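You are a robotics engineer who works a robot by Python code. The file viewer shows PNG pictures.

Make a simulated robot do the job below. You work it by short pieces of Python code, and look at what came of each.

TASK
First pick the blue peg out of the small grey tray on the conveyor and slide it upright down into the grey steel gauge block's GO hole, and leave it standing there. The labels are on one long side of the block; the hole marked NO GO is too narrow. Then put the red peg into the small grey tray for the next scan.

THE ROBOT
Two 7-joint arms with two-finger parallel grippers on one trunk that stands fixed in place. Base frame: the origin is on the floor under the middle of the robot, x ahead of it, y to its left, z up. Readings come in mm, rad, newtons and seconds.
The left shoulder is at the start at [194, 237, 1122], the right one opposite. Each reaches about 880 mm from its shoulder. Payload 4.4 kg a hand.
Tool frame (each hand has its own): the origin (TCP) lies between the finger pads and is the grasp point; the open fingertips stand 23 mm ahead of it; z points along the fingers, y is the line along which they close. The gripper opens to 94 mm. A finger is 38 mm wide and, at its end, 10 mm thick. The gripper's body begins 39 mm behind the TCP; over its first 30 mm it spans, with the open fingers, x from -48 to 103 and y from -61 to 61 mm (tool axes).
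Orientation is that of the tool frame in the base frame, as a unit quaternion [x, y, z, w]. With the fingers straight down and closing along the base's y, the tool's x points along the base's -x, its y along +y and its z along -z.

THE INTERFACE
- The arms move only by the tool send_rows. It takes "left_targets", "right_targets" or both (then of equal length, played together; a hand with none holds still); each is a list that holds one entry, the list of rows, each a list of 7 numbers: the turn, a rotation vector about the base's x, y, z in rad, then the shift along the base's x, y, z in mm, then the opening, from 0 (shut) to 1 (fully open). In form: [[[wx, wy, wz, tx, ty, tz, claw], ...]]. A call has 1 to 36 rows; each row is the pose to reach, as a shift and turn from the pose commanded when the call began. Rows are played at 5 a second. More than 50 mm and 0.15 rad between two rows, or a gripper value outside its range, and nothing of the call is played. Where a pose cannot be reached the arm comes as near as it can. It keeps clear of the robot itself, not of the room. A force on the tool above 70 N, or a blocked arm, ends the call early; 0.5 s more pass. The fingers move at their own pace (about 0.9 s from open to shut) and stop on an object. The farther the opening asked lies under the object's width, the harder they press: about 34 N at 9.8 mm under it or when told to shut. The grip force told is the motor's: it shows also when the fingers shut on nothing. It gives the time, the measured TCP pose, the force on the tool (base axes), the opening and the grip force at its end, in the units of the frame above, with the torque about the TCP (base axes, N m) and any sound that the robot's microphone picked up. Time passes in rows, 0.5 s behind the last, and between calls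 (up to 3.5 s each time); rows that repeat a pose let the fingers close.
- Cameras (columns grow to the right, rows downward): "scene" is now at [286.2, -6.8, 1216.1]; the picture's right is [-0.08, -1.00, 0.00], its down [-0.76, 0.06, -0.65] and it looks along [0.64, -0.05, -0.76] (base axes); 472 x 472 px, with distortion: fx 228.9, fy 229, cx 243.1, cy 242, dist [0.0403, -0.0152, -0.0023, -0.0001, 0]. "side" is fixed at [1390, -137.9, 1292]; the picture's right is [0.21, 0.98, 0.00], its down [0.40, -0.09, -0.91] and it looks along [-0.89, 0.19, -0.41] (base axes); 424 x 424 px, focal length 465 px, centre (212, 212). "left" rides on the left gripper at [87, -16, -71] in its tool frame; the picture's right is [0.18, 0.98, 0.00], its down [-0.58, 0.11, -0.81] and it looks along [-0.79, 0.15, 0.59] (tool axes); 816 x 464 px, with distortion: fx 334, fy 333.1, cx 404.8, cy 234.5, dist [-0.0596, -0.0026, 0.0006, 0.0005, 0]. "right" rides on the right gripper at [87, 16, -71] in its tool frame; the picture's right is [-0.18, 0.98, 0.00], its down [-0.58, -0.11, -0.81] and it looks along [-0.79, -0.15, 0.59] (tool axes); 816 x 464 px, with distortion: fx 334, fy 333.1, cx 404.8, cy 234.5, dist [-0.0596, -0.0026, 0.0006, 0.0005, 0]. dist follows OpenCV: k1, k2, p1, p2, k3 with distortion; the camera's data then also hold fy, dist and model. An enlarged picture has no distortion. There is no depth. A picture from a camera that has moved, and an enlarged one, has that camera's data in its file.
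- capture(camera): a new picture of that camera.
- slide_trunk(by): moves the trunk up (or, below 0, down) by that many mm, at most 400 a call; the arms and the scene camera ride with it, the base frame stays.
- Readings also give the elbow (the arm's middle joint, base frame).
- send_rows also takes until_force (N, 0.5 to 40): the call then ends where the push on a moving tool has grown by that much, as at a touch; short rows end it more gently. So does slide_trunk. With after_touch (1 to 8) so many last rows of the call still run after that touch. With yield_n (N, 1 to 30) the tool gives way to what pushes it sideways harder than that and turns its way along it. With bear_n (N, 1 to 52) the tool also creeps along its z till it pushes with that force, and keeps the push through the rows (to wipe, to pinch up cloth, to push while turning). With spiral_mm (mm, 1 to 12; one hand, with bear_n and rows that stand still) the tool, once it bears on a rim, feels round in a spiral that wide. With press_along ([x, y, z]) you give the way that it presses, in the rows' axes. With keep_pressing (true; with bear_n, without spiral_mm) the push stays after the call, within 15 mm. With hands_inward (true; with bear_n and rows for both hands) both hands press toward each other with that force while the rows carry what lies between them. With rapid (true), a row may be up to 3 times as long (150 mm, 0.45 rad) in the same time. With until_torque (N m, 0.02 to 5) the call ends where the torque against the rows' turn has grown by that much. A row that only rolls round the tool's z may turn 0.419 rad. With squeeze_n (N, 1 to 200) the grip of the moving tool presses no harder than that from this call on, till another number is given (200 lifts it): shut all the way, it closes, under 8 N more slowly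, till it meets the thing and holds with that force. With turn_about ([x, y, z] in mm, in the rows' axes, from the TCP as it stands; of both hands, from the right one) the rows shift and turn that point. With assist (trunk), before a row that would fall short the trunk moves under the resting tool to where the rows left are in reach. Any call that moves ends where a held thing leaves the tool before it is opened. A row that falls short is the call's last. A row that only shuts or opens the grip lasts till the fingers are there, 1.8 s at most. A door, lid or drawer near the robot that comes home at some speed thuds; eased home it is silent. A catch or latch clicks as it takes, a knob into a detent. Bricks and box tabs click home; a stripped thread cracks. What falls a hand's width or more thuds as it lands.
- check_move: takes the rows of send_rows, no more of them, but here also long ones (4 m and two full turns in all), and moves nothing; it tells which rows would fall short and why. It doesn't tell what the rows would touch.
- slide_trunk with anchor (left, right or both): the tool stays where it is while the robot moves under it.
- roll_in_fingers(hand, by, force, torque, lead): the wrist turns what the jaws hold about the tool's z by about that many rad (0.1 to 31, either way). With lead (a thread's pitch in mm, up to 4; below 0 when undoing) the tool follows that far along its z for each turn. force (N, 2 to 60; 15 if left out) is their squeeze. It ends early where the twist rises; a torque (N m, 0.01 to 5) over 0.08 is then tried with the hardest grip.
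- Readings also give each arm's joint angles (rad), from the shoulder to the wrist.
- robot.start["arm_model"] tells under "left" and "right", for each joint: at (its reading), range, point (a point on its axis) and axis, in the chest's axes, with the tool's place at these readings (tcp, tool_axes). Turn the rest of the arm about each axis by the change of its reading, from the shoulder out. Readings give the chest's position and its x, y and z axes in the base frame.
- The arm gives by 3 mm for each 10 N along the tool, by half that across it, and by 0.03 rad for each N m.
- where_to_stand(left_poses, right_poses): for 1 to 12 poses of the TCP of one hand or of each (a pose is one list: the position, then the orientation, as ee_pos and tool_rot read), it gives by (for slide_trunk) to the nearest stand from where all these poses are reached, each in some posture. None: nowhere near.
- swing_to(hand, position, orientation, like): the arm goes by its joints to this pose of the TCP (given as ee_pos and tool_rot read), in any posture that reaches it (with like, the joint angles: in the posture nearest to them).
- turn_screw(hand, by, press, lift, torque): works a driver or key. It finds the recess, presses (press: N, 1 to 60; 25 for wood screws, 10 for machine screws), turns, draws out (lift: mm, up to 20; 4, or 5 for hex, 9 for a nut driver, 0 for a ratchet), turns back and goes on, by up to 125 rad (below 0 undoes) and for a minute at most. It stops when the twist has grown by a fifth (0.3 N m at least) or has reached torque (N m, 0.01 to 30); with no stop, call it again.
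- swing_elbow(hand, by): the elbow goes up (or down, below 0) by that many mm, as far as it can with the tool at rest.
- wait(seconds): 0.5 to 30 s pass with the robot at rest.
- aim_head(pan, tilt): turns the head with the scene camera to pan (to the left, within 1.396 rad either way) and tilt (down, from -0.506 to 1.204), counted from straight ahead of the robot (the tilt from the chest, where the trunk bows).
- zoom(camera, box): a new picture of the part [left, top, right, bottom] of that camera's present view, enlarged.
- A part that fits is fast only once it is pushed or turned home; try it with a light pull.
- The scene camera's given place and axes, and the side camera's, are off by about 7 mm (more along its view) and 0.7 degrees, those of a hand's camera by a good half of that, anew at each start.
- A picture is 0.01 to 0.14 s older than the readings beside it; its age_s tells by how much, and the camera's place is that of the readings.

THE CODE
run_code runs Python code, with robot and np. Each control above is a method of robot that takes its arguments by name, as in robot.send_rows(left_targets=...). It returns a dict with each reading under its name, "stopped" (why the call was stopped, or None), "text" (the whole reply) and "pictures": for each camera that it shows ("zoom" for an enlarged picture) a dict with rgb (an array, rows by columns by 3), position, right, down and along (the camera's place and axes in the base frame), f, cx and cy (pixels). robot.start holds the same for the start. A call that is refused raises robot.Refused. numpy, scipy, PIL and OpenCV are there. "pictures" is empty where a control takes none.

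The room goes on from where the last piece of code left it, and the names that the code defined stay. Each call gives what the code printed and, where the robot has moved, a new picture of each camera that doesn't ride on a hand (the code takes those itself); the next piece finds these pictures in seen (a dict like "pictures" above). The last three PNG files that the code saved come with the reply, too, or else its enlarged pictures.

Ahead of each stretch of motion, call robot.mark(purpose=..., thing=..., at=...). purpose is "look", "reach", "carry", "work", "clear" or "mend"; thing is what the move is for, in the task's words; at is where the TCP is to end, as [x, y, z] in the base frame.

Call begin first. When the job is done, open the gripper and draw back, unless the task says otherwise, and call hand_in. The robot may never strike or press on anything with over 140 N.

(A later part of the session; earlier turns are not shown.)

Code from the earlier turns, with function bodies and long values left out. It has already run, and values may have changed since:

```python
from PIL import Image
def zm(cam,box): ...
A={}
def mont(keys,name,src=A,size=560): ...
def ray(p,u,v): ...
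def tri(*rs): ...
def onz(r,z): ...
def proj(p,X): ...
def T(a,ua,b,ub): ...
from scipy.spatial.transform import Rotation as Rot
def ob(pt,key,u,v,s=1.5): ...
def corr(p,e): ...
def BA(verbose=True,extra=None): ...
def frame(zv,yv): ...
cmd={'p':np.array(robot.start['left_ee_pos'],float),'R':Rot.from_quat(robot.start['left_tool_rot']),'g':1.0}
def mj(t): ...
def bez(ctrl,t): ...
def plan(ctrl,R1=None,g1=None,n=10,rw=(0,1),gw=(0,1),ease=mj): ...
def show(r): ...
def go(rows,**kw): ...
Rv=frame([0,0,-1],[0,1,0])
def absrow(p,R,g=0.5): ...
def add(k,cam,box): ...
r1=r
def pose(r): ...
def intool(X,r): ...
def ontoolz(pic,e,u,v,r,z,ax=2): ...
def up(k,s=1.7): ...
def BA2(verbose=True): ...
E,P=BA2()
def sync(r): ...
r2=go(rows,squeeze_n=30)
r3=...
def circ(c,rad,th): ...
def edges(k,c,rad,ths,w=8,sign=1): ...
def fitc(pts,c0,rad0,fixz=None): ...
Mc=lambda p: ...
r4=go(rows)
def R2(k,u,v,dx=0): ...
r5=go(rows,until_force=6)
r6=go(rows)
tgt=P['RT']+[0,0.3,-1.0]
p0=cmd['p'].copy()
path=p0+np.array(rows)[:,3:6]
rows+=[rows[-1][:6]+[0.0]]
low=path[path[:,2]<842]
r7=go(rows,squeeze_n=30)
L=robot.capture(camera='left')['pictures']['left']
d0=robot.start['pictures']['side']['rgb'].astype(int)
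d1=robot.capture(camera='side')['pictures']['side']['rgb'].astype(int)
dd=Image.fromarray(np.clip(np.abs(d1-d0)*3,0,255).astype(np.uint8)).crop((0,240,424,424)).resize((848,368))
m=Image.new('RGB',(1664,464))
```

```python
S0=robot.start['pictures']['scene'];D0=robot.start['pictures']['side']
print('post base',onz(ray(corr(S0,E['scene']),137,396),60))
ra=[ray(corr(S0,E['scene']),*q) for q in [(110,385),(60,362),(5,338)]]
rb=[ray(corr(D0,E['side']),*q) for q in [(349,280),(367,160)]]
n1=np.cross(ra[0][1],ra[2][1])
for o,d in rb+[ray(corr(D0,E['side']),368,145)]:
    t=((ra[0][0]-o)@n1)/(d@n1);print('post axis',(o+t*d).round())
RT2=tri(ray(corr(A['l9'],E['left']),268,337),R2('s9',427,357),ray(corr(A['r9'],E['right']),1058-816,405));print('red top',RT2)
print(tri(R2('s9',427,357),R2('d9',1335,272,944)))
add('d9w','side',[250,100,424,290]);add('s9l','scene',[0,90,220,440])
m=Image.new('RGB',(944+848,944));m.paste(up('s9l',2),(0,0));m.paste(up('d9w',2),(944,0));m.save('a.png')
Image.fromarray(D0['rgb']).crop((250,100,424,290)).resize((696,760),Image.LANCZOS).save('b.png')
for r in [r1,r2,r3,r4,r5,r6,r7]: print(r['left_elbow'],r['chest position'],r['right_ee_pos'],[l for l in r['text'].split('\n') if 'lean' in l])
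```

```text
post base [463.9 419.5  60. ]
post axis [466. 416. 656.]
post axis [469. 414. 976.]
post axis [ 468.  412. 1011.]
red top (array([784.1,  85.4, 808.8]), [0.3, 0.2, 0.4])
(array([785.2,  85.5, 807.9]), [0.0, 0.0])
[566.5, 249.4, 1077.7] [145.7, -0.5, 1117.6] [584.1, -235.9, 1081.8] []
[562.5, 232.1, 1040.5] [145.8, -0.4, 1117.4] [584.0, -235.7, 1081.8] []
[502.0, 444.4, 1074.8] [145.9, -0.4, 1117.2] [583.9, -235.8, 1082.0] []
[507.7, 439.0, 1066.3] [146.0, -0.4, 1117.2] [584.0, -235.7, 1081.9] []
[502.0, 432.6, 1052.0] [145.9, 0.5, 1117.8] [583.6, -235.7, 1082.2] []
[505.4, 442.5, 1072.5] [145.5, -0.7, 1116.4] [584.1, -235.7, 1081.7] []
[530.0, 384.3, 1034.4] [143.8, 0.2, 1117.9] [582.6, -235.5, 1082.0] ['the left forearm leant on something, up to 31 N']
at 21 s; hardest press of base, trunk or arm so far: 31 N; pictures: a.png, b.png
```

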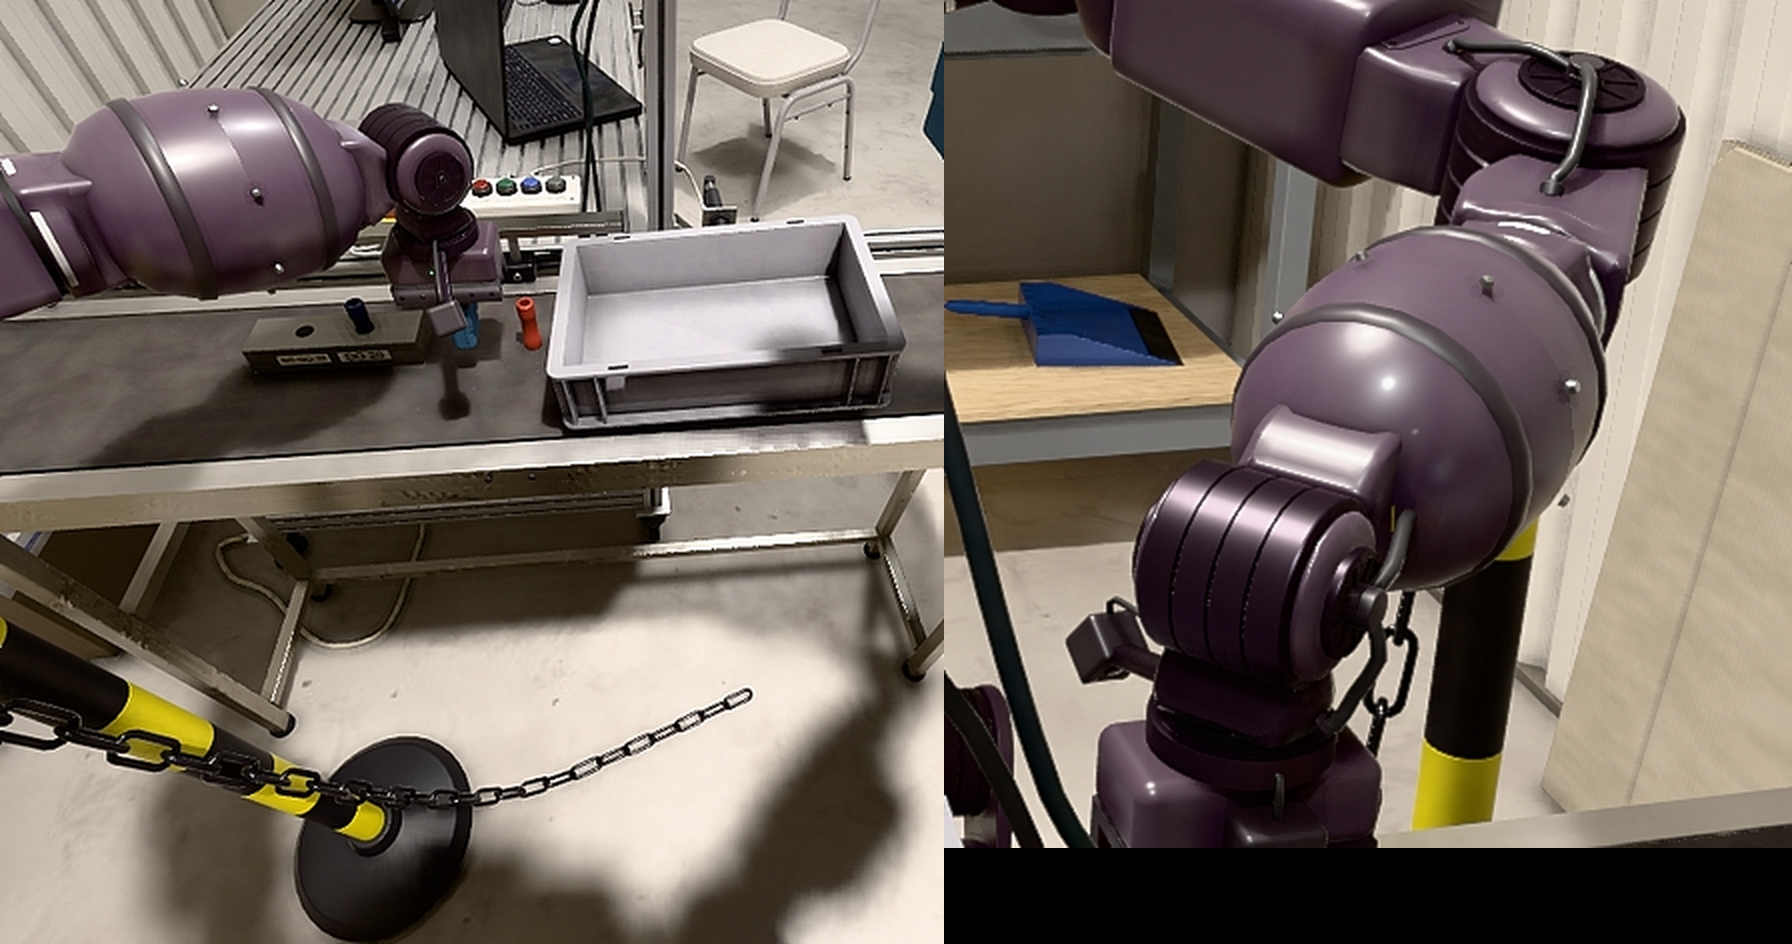

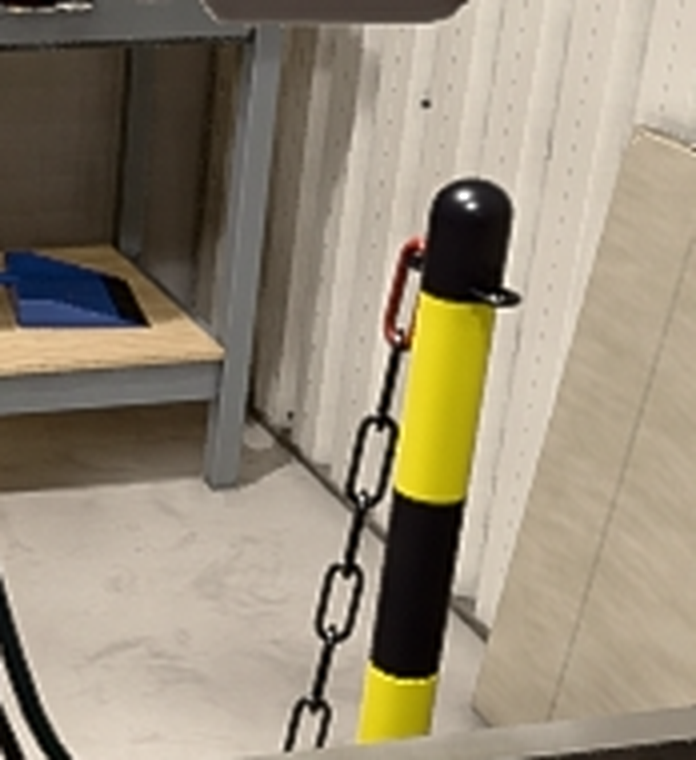

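```python
D1=robot.capture(camera='side')['pictures']['side'];S1=robot.capture(camera='scene')['pictures']['scene']
def yc(im,row,c0,c1):
    a=im[row,c0:c1].astype(float);w=np.clip((a[:,0]+a[:,1])/2-a[:,2]-40,0,40);return (w*np.arange(c0,c1)).sum()/w.sum()
for row in [272,276,280]: print(row,yc(D0['rgb'],row,330,370).round(2),yc(D1['rgb'],row,330,370).round(2))
m=Image.new('RGB',(1400,700))
for i,p in enumerate([S0,S1]): m.paste(Image.fromarray(p['rgb']).crop((0,290,180,470)).resize((700,700),Image.LANCZOS),(700*i,0))
m.save('a.png')
RT2=np.array([784.5,85.4,808.4])
Ry=Rot.from_euler('z',-93.3,degrees=True)*Rv
cmd['p']=np.array([767.3,144.2,807.6])
hov=RT2+[0,0,62]
p0=cmd['p'].copy()
rows=plan([p0+[3,-3,60],[776,125,880],hov],Ry,0.5,n=18,rw=(0.12,1.0),gw=(0.4,0.9))
ra=np.array(rows);print(np.c_[p0+ra[:,3:6],np.degrees(ra[:,2]),ra[:,6]].round(2));print(np.abs(np.diff(ra[:,2])).max())
print(robot.check_move(left_targets=[rows])['text'])
```

```text
272 349.23 348.47
276 348.58 347.96
280 348.04 347.17
[[ 7.6735e+02  1.4415e+02  8.0856e+02 -0.0000e+00  0.0000e+00]
 [ 7.6749e+02  1.4400e+02  8.1129e+02 -0.0000e+00  0.0000e+00]
 [ 7.6773e+02  1.4370e+02  8.1557e+02 -7.6000e-01  0.0000e+00]
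 [ 7.6808e+02  1.4322e+02  8.2116e+02 -3.4800e+00  0.0000e+00]
 [ 7.6855e+02  1.4245e+02  8.2784e+02 -7.9200e+00  0.0000e+00]
 [ 7.6917e+02  1.4127e+02  8.3534e+02 -1.3790e+01  0.0000e+00]
 [ 7.6998e+02  1.3950e+02  8.4340e+02 -2.0810e+01  0.0000e+00]
 [ 7.7105e+02  1.3684e+02  8.5164e+02 -2.8700e+01  4.0000e-02]
 [ 7.7244e+02  1.3290e+02  8.5955e+02 -3.7170e+01  1.0000e-01]
 [ 7.7421e+02  1.2729e+02  8.6626e+02 -4.5940e+01  1.6000e-01]
 [ 7.7624e+02  1.2014e+02  8.7078e+02 -5.4740e+01  2.1000e-01]
 [ 7.7827e+02  1.1240e+02  8.7288e+02 -6.3280e+01  2.7000e-01]
 [ 7.8008e+02  1.0502e+02  8.7331e+02 -7.1280e+01  3.2000e-01]
 [ 7.8160e+02  9.8470e+01  8.7284e+02 -7.8460e+01  3.8000e-01]
 [ 7.8283e+02  9.3050e+01  8.7203e+02 -8.4530e+01  4.3000e-01]
 [ 7.8374e+02  8.8930e+01  8.7121e+02 -8.9210e+01  4.9000e-01]
 [ 7.8430e+02  8.6320e+01  8.7062e+02 -9.2230e+01  5.0000e-01]
 [ 7.8450e+02  8.5400e+01  8.7040e+02 -9.3300e+01  5.0000e-01]]
0.15356528913781275
every row is in reach
at 21 s; hardest press of base, trunk or arm so far: 31 N; pictures: scene, side, a.png
```

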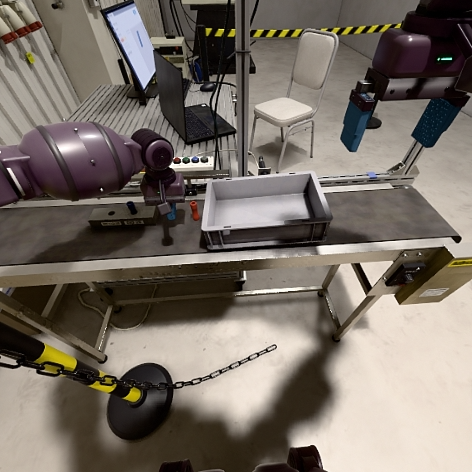

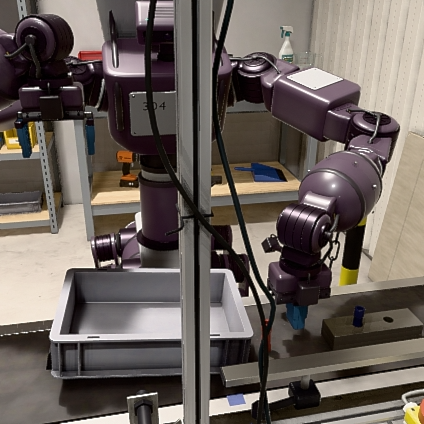

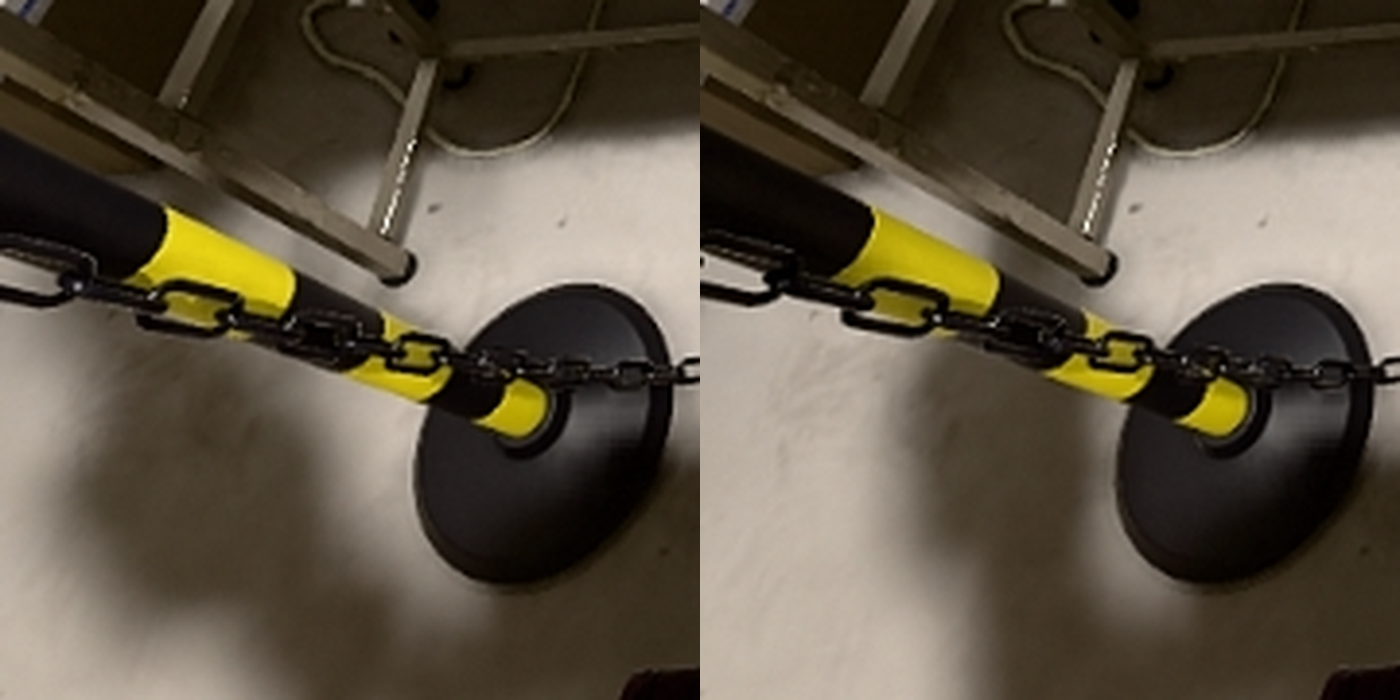

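```python
rows=plan([p0+[3,-3,60],[776,125,880],hov],Ry,0.5,n=15,gw=(0.35,0.85))
inc=np.array([0,0.03,0.08,0.125]+[0.145]*8+[0.125,0.08,0.03]);fr=np.cumsum(inc)/inc.sum()
w=np.array(rows[-1][:3])
for i,f_ in enumerate(fr): rows[i][:3]=[float(x) for x in w*f_]
print(np.linalg.norm(np.diff(np.array(rows)[:,:3],axis=0),axis=1).max())
robot.mark(purpose='mend',thing='red peg',at=[float(x) for x in hov.round(1)])
r8=go(rows);print([l for l in r8['text'].split('\n') if 'lean' in l or 'chest' in l])
L=robot.capture(camera='left')['pictures']['left'];Image.fromarray(L['rgb']).save('c.png')
add('l10','left',[315,30,505,138]);add('s10','scene',[160,170,220,230]);add('d10','side',[220,260,320,360])
mont(['l10'],'a.png');m=Image.new('RGB',(944+848,944));m.paste(up('s10',2),(0,0));m.paste(up('d10',2),(944,0));m.save('b.png')
print(proj(corr(A['l10'],E['left']),RT2),2*proj(corr(A['s10'],E['scene']),RT2))
D1=robot.capture(camera='side')['pictures']['side']
for row in [272,276,280]: print(row,yc(D0['rgb'],row,330,370).round(2),yc(D1['rgb'],row,330,370).round(2))
```

```text
0.1448569741448178
{'stopped': None, 'clock': 24.2, 'left_ee_pos': [783.9, 86.2, 868.4], 'left_tool_rot': [0.727, 0.687, 0.001, 0.0], 'left_force': [-0.6, -1.1, -0.3], 'left_torque': [-0.02, -0.04, 0.02], 'left_width': 47.4, 'left_finger_force': 0.1, 'left_joint angles': [1.773, 0.737, -1.286, 1.272, 1.47, -1.463, -0.705], 'left_elbow': [554.9, 339.5, 1070.2]}
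['the left forearm leant on something, up to 26 N', 'chest position: [146.6, -0.2, 1118.8]', 'chest axes: [[0.8961, 0.0, -0.4439], [0.0, 1.0, 0.0001], [0.4439, -0.0001, 0.8961]]']
[407.68793461 349.13921317] [518.50033537 518.2066235 ]
272 349.23 349.54
276 348.58 348.99
280 348.04 348.35
at 24 s; hardest press of base, trunk or arm so far: 31 N; pictures: scene, side, c.png, a.png, b.png
```

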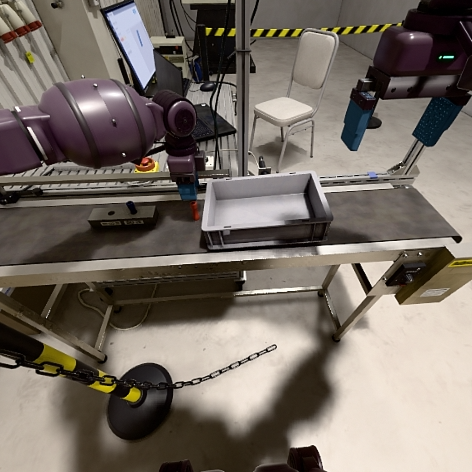

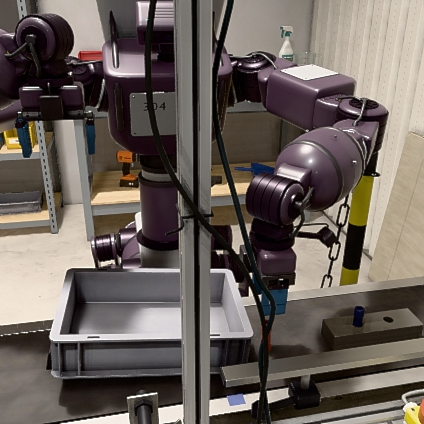

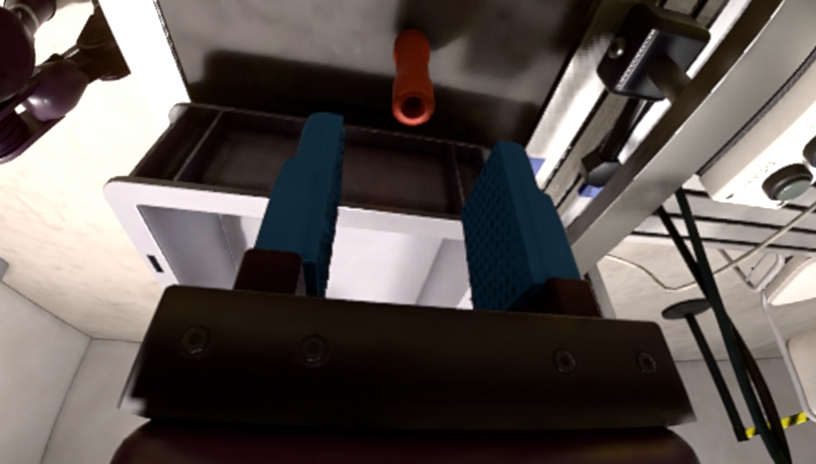

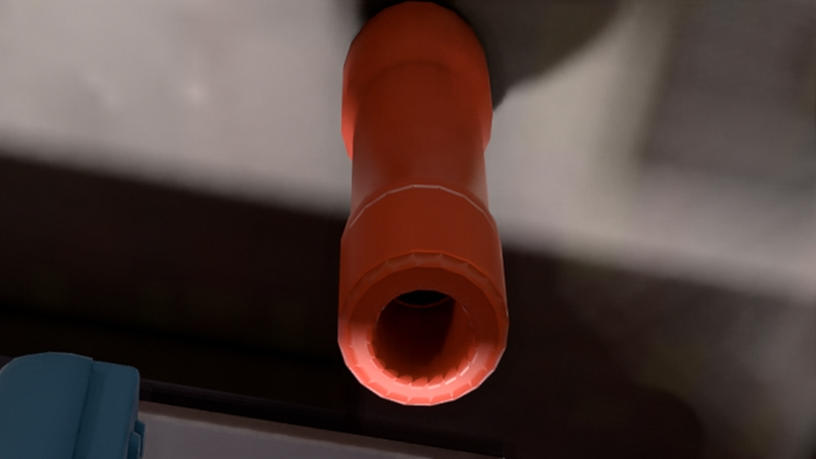

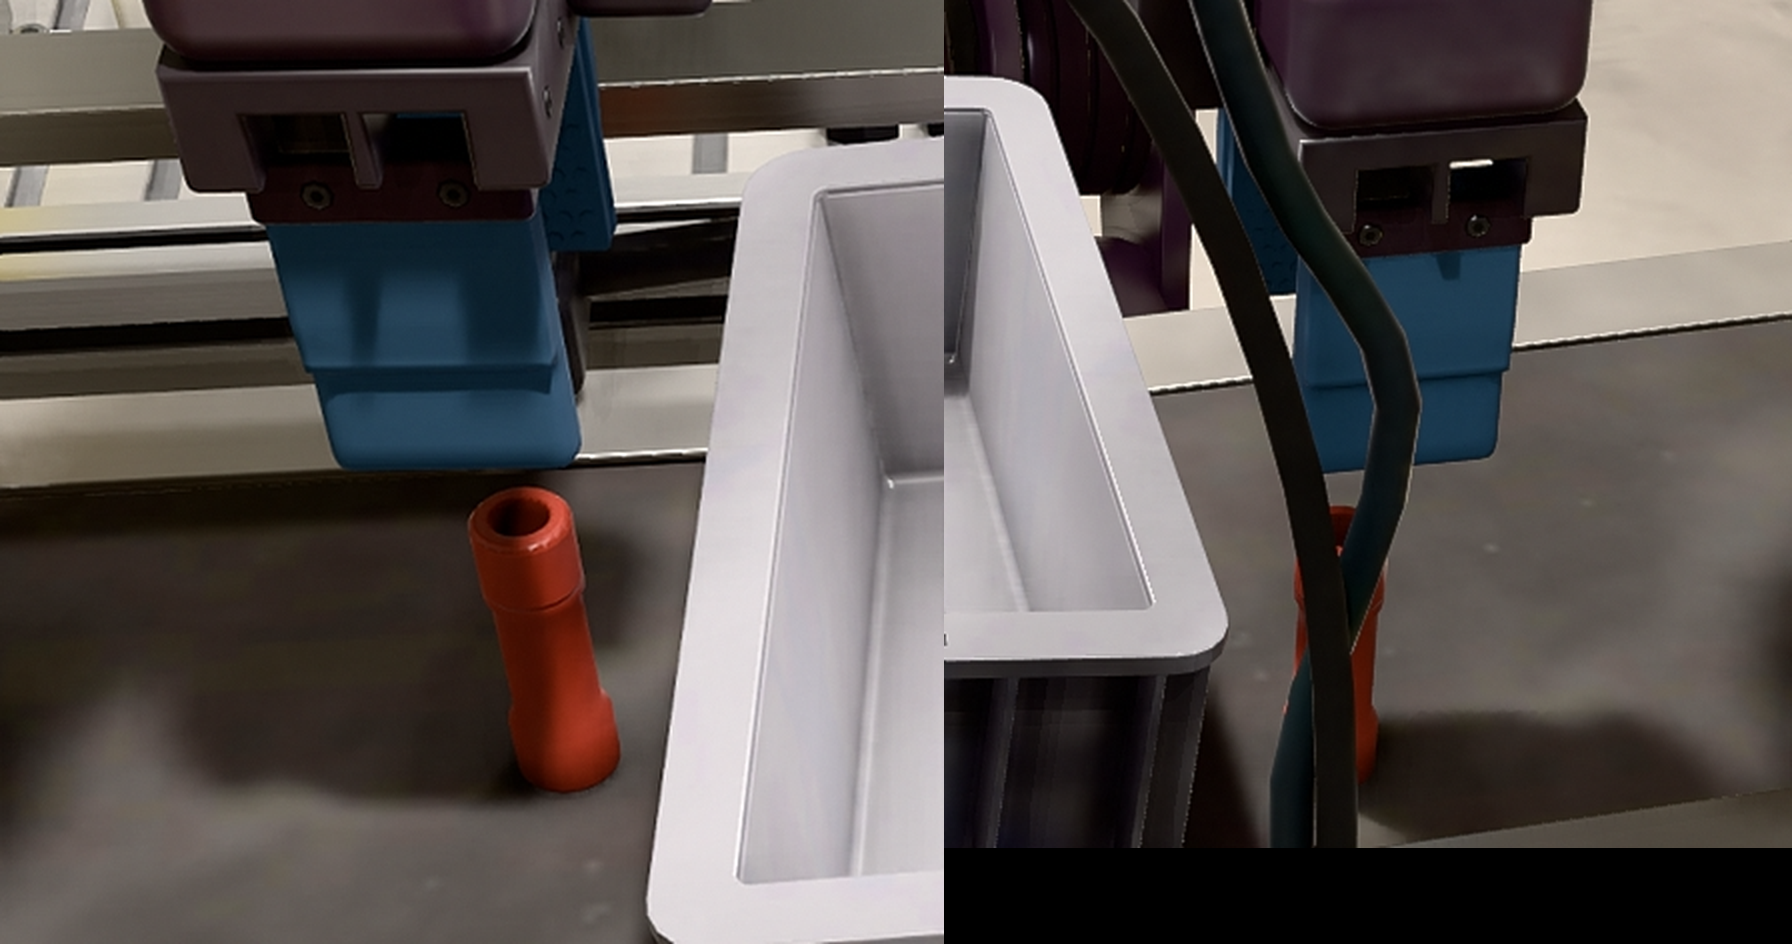

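```python
q=onz(ray(corr(A['l10'],E['left']),424,336),808.4);print(q)
RT3=(q+RT2)/2;sync(r8);cmd['p']=(cmd['p']+hov)/2
tgt=RT3+[0,0,-0.5]
rows=plan([tgt+[0,0,40],tgt],None,0.42,n=7)
rows+=[rows[-1][:6]+[0.0]]
robot.mark(purpose='reach',thing='red peg',at=[float(x) for x in tgt.round(1)])
r9=go(rows,squeeze_n=30);print([l for l in r9['text'].split('\n') if 'lean' in l or 'chest' in l])
add('l11','left',[280,60,580,300]);add('s11','scene',[160,175,220,235]);add('d11','side',[220,265,320,365])
mont(['l11'],'a.png');mont(['s11','d11'],'b.png')
```

```text
[786.   87.1 808.4]
{'stopped': None, 'clock': 27.0, 'left_ee_pos': [785.7, 84.5, 808.5], 'left_tool_rot': [0.727, 0.686, 0.001, 0.0], 'left_force': [0.2, -0.4, 0.5], 'left_torque': [0.02, -0.02, -0.02], 'left_width': 17.4, 'left_finger_force': 27.6, 'left_joint angles': [1.709, 0.688, -1.326, 1.204, 1.428, -1.374, -0.733], 'left_elbow': [549.5, 327.4, 1042.5]}
['chest position: [146.4, -0.1, 1119.1]', 'chest axes: [[0.8965, 0.0, -0.443], [0.0, 1.0, 0.0], [0.443, 0.0, 0.8965]]']
at 27 s; hardest press of base, trunk or arm so far: 31 N; pictures: scene, side, a.png, b.png
```

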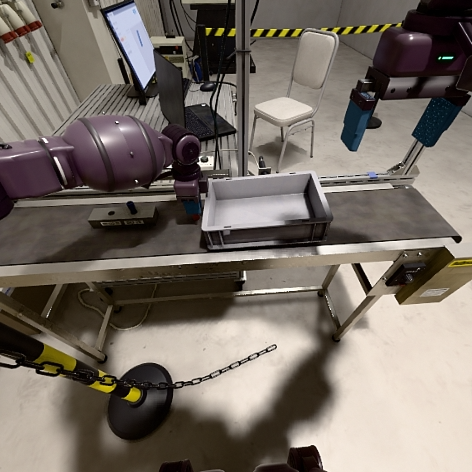

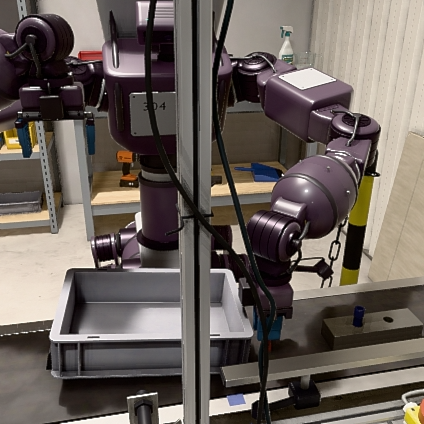

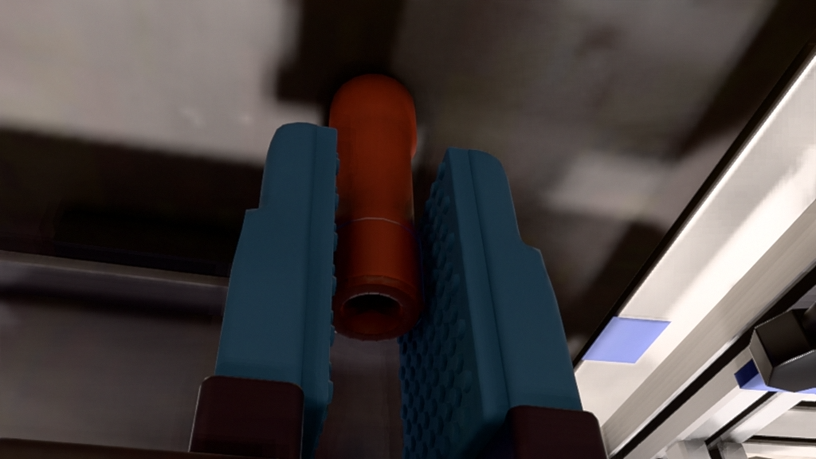

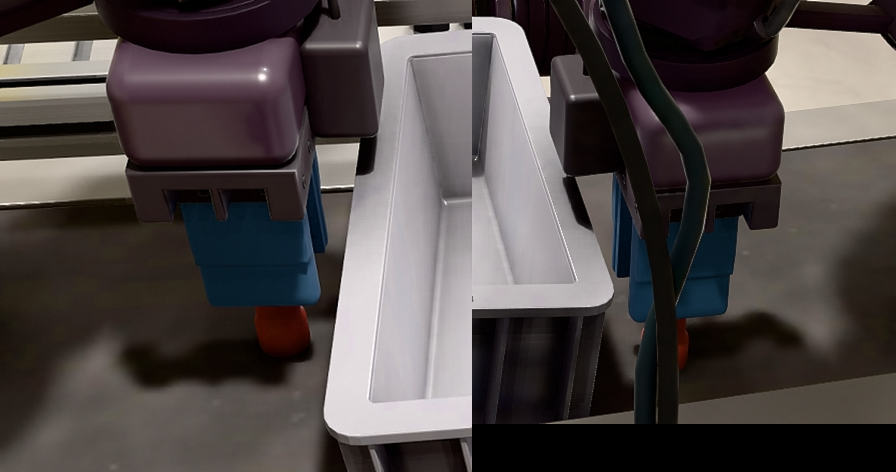

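```python
nF=np.array([-0.001,0.087,0.996]);nF/=np.linalg.norm(nF)
Rp=frame(-nF,Ry.apply([0,1,0]))
place=P['BB']+nF*57.7
prep=place+nF*6
p0=cmd['p'].copy()
rows=plan([p0+[0,4,150],[780,70,985],[738,-70,960],prep+nF*70,prep],Rp,0.0,n=16,rw=(0.3,0.85))
path=p0+np.array(rows)[:,3:6];print((path-[0,0,58]).round());print(np.linalg.norm(np.diff(path,axis=0),axis=1).round())
chk=robot.check_move(left_targets=[rows])['text'];print(chk)
sel=(path[:,1]>0)&(path[:,1]<72)
assert (path[sel,2]-58).min()>852 and 'every row' in chk
robot.mark(purpose='carry',thing='red peg',at=[float(x) for x in place.round(1)])
r10=go(rows);print([l for l in r10['text'].split('\n') if 'lean' in l])
add('l12','left',[280,60,580,300]);add('s12','scene',[232,178,285,231]);add('d12','side',[125,265,205,345])
mont(['l12'],'a.png');m=Image.new('RGB',(944+848,944));m.paste(up('s12',2),(0,0));m.paste(up('d12',2),(944,0));m.save('b.png')
```

```text
[[785.  86. 754.]
 [785.  87. 765.]
 [785.  87. 782.]
 [785.  86. 805.]
 [784.  83. 831.]
 [781.  74. 860.]
 [775.  54. 884.]
 [766.  25. 895.]
 [756.  -6. 892.]
 [748. -34. 881.]
 [741. -57. 863.]
 [736. -71. 841.]
 [734. -77. 819.]
 [733. -80. 802.]
 [733. -81. 791.]
 [733. -82. 787.]]
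[11. 17. 23. 27. 30. 32. 33. 33. 32. 30. 27. 23. 17. 11.  4.]
every row is in reach
{'stopped': None, 'clock': 30.7, 'left_ee_pos': [734.0, -81.1, 845.2], 'left_tool_rot': [0.726, 0.686, -0.028, 0.033], 'left_force': [0.7, 0.4, -1.4], 'left_torque': [0.0, 0.0, -0.01], 'left_width': 17.4, 'left_finger_force': 27.7, 'left_joint angles': [1.81, 0.445, -1.318, 1.201, 1.445, -1.377, -0.487], 'left_elbow': [562.5, 231.7, 1051.3]}
[]
at 31 s; hardest press of base, trunk or arm so far: 31 N; pictures: scene, side, a.png, b.png
```

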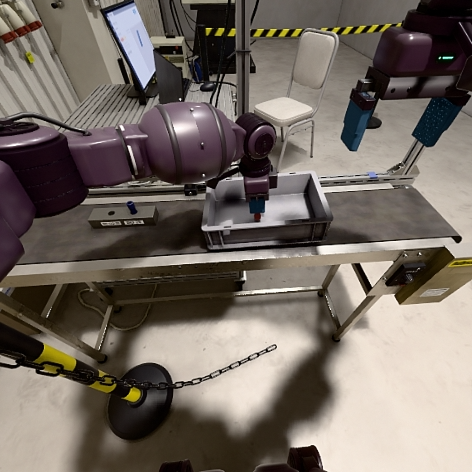

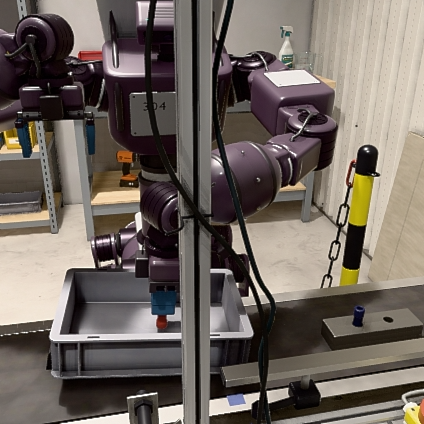

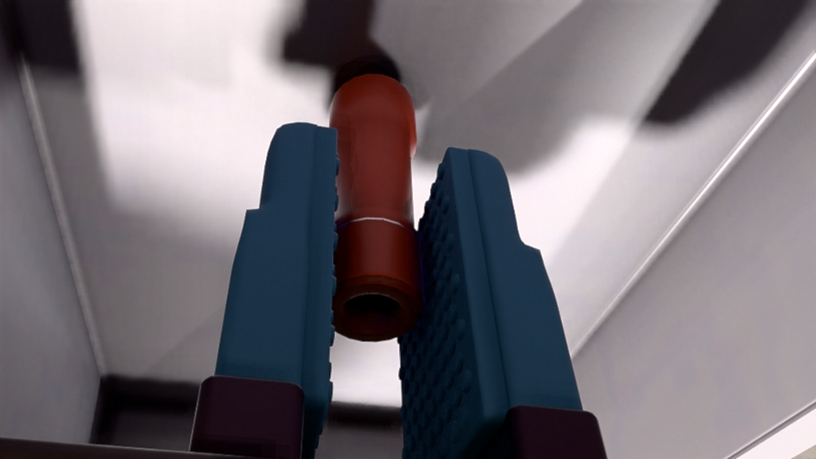

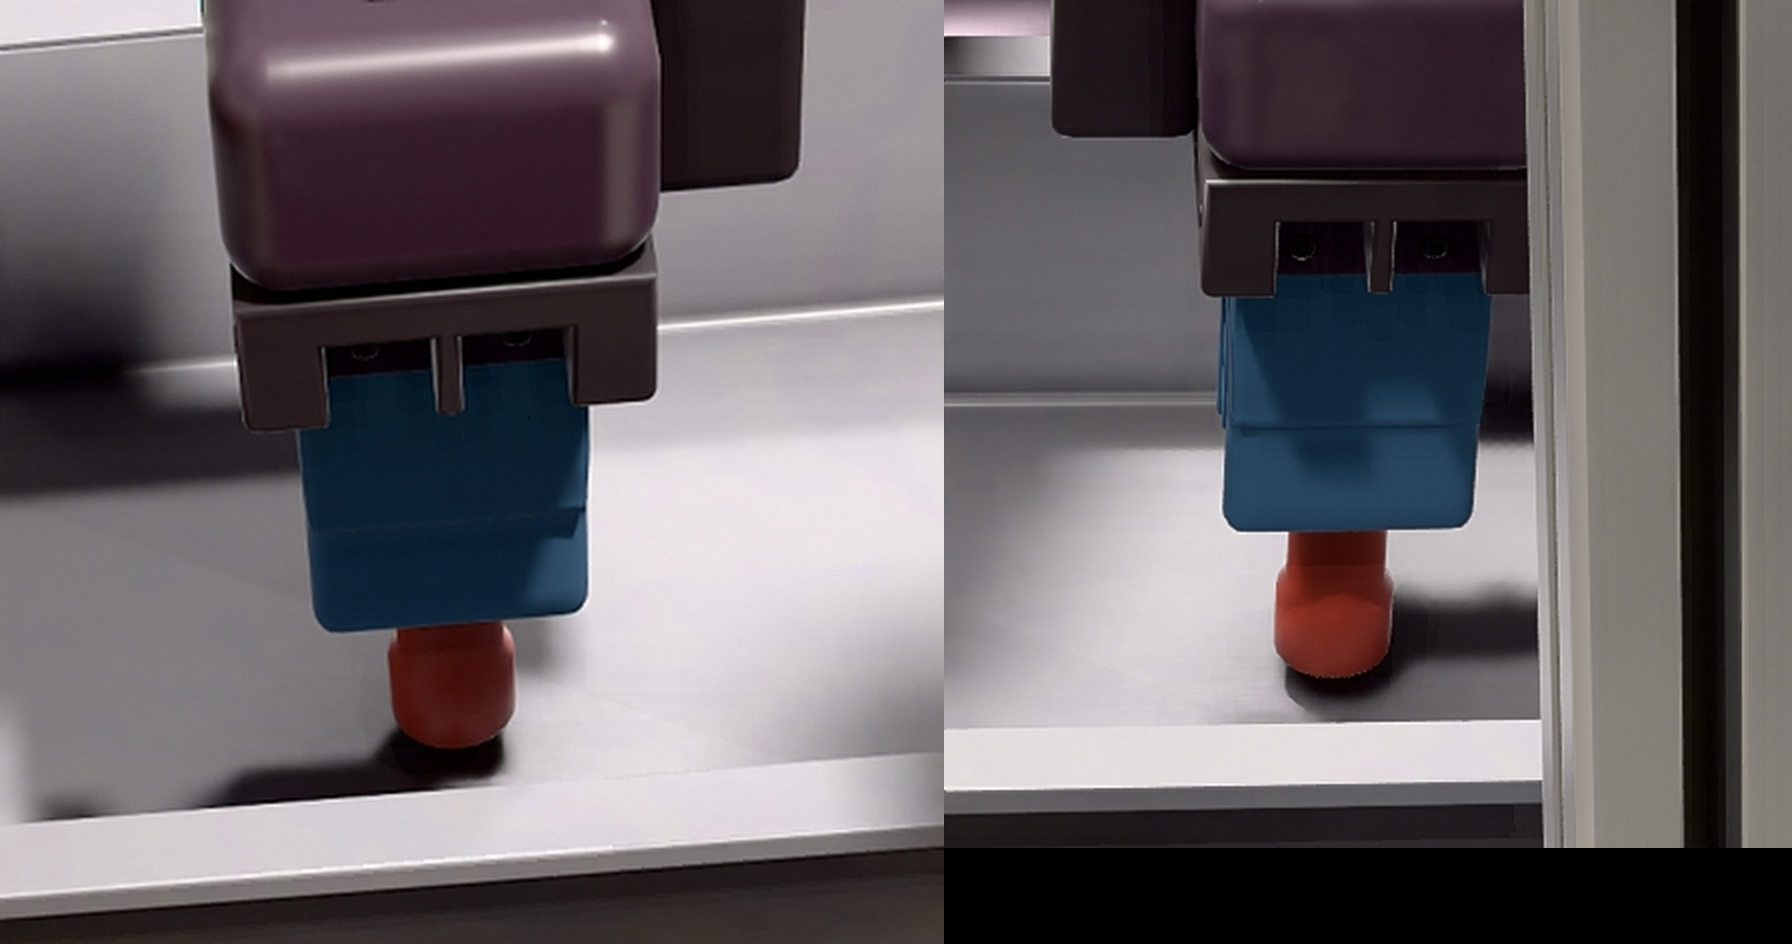

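```python
rows=[[0,0,0,*map(float,-nF*d),0.0] for d in [2,4,5.5,7,8.2,9.4]]
robot.mark(purpose='carry',thing='red peg',at=[float(x) for x in place.round(1)])
r11=go(rows,until_force=3)
add('s13','scene',[232,178,285,231]);add('d13','side',[125,265,205,345])
m=Image.new('RGB',(944+848,944));m.paste(up('s13',2),(0,0));m.paste(up('d13',2),(944,0));m.save('b.png')
```

```text
clock: 32.3
left_ee_pos: [733.5, -83.0, 839.0]
left_tool_rot: [0.726, 0.686, -0.028, 0.033]
left_force: [-0.2, -0.7, 0.1]
left_torque: [0.02, -0.02, 0.0]
left_width: 17.4
left_finger_force: 27.4
left_joint angles: [1.805, 0.436, -1.319, 1.189, 1.44, -1.372, -0.492]
left_elbow: [561.2, 226.9, 1047.3]
right_ee_pos: [583.3, -234.7, 1082.5]
right_tool_rot: [0.0, 1.0, 0.0, 0.0]
right_force: [-0.1, 0.3, 0.3]
right_torque: [0.0, -0.02, 0.01]
right_width: 94.0
right_finger_force: 0.0
right_joint angles: [1.482, 1.229, -0.504, 2.103, 1.721, -2.009, 1.213]
right_elbow: [446.0, -513.9, 1092.6]
left joints allow a turn about the tool's z of: [2.443, -3.491]
trunk travel left (down, up): [-126.0, 263.0]
chest position: [146.4, -0.1, 1118.9]
chest axes: [[0.8963, 0.0, -0.4434], [0.0, 1.0, 0.0], [0.4434, 0.0, 0.8963]]
head pan, tilt: [-0.082, 0.867]
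hardest press of base, trunk or arm so far: 31 N
stopped in row 6 (left hand): the force on the tool changed by as much as was asked; the commanded pose now lies on the row's line, as far along as the tool got
{'stopped': "stopped in row 6 (left hand): the force on the tool changed by as much as was asked; the commanded pose now lies on the row's line, as far along as the tool got", 'clock': 32.3, 'left_ee_pos': [733.5, -83.0, 839.0], 'left_tool_rot': [0.726, 0.686, -0.028, 0.033], 'left_force': [-0.2, -0.7, 0.1], 'left_torque': [0.02, -0.02, 0.0], 'left_width': 17.4, 'left_finger_force': 27.4, 'left_joint angles': [1.805, 0.436, -1.319, 1.189, 1.44, -1.372, -0.492], 'left_elbow': [561.2, 226.9, 1047.3]}
at 32 s; hardest press of base, trunk or arm so far: 31 N; pictures: scene, side, b.png
```

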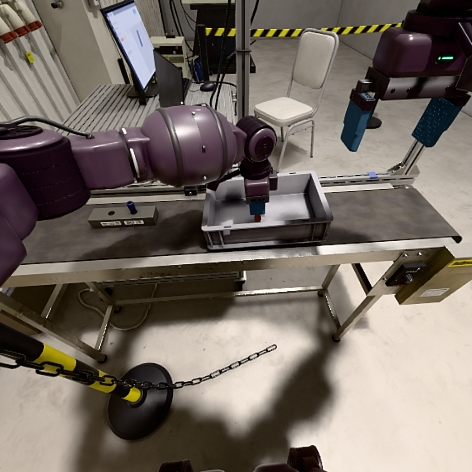

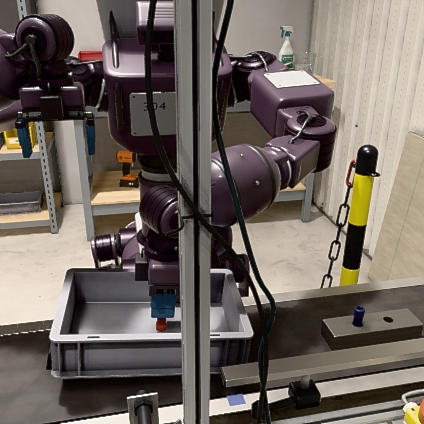

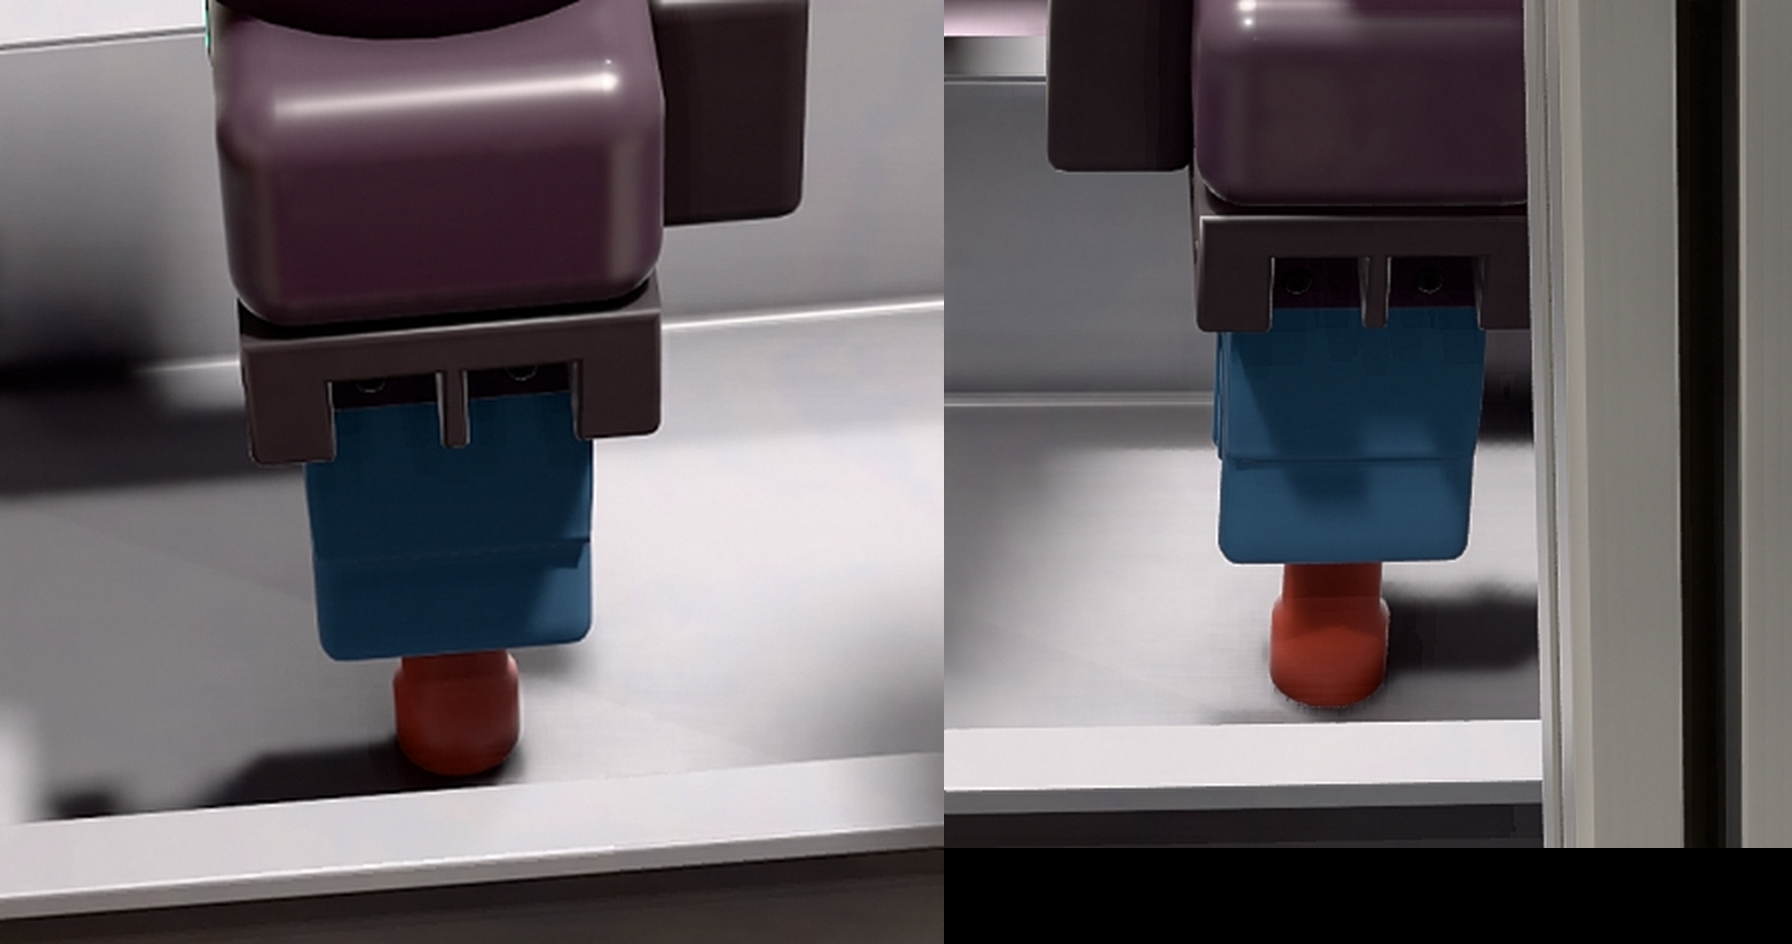

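```python
rows=[[0,0,0,0,0,0,0.3],[0,0,0,0,0,0,0.4],[0,0,0,*map(float,nF*1.0),0.48]]
ds=[7,20,40,65,92,118,140,155,162]
for i,d in enumerate(ds):
    back=max(0,d-50)/112
    rows.append([0,0,0,*map(float,nF*d+np.array([-35,20,0])*back**1.5),float(min(1.0,0.5+0.6*max(0,d-30)/100))])
end=cmd['p']+np.array(rows[-1][3:6])
print(robot.check_move(left_targets=[rows])['text'])
robot.mark(purpose='clear',thing='red peg',at=[float(x) for x in end.round(1)])
r12=go(rows);print([l for l in r12['text'].split('\n') if 'lean' in l or 'sound' in l or 'heard' in l])
add('s14','scene',[100,140,300,270]);add('d14','side',[130,240,424,400]);add('s15','scene',[110,188,160,232]);add('d15','side',[322,285,392,355])
m=Image.new('RGB',(944+848,944));m.paste(up('s14',2),(0,0));m.paste(up('d14',2),(944,0));m.save('a.png')
m=Image.new('RGB',(944+848,944));m.paste(up('s15',2),(0,0));m.paste(up('d15',2),(944,0));m.save('b.png')
D1=robot.capture(camera='side')['pictures']['side']
Image.fromarray(np.clip(np.abs(D1['rgb'].astype(int)-D0['rgb'])*3,0,255).astype(np.uint8)).resize((848,848)).save('c.png')
```

```text
every row is in reach
{'stopped': None, 'clock': 36.4, 'left_ee_pos': [698.3, -49.3, 999.2], 'left_tool_rot': [0.726, 0.686, -0.028, 0.033], 'left_force': [-0.6, -0.3, 0.4], 'left_torque': [0.02, 0.01, 0.01], 'left_width': 94.1, 'left_finger_force': 0.1, 'left_joint angles': [1.948, 0.634, -1.185, 1.487, 1.58, -1.588, -0.351], 'left_elbow': [567.2, 282.8, 1126.9]}
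[]
at 36 s; hardest press of base, trunk or arm so far: 31 N; pictures: scene, side, a.png, b.png, c.png
```

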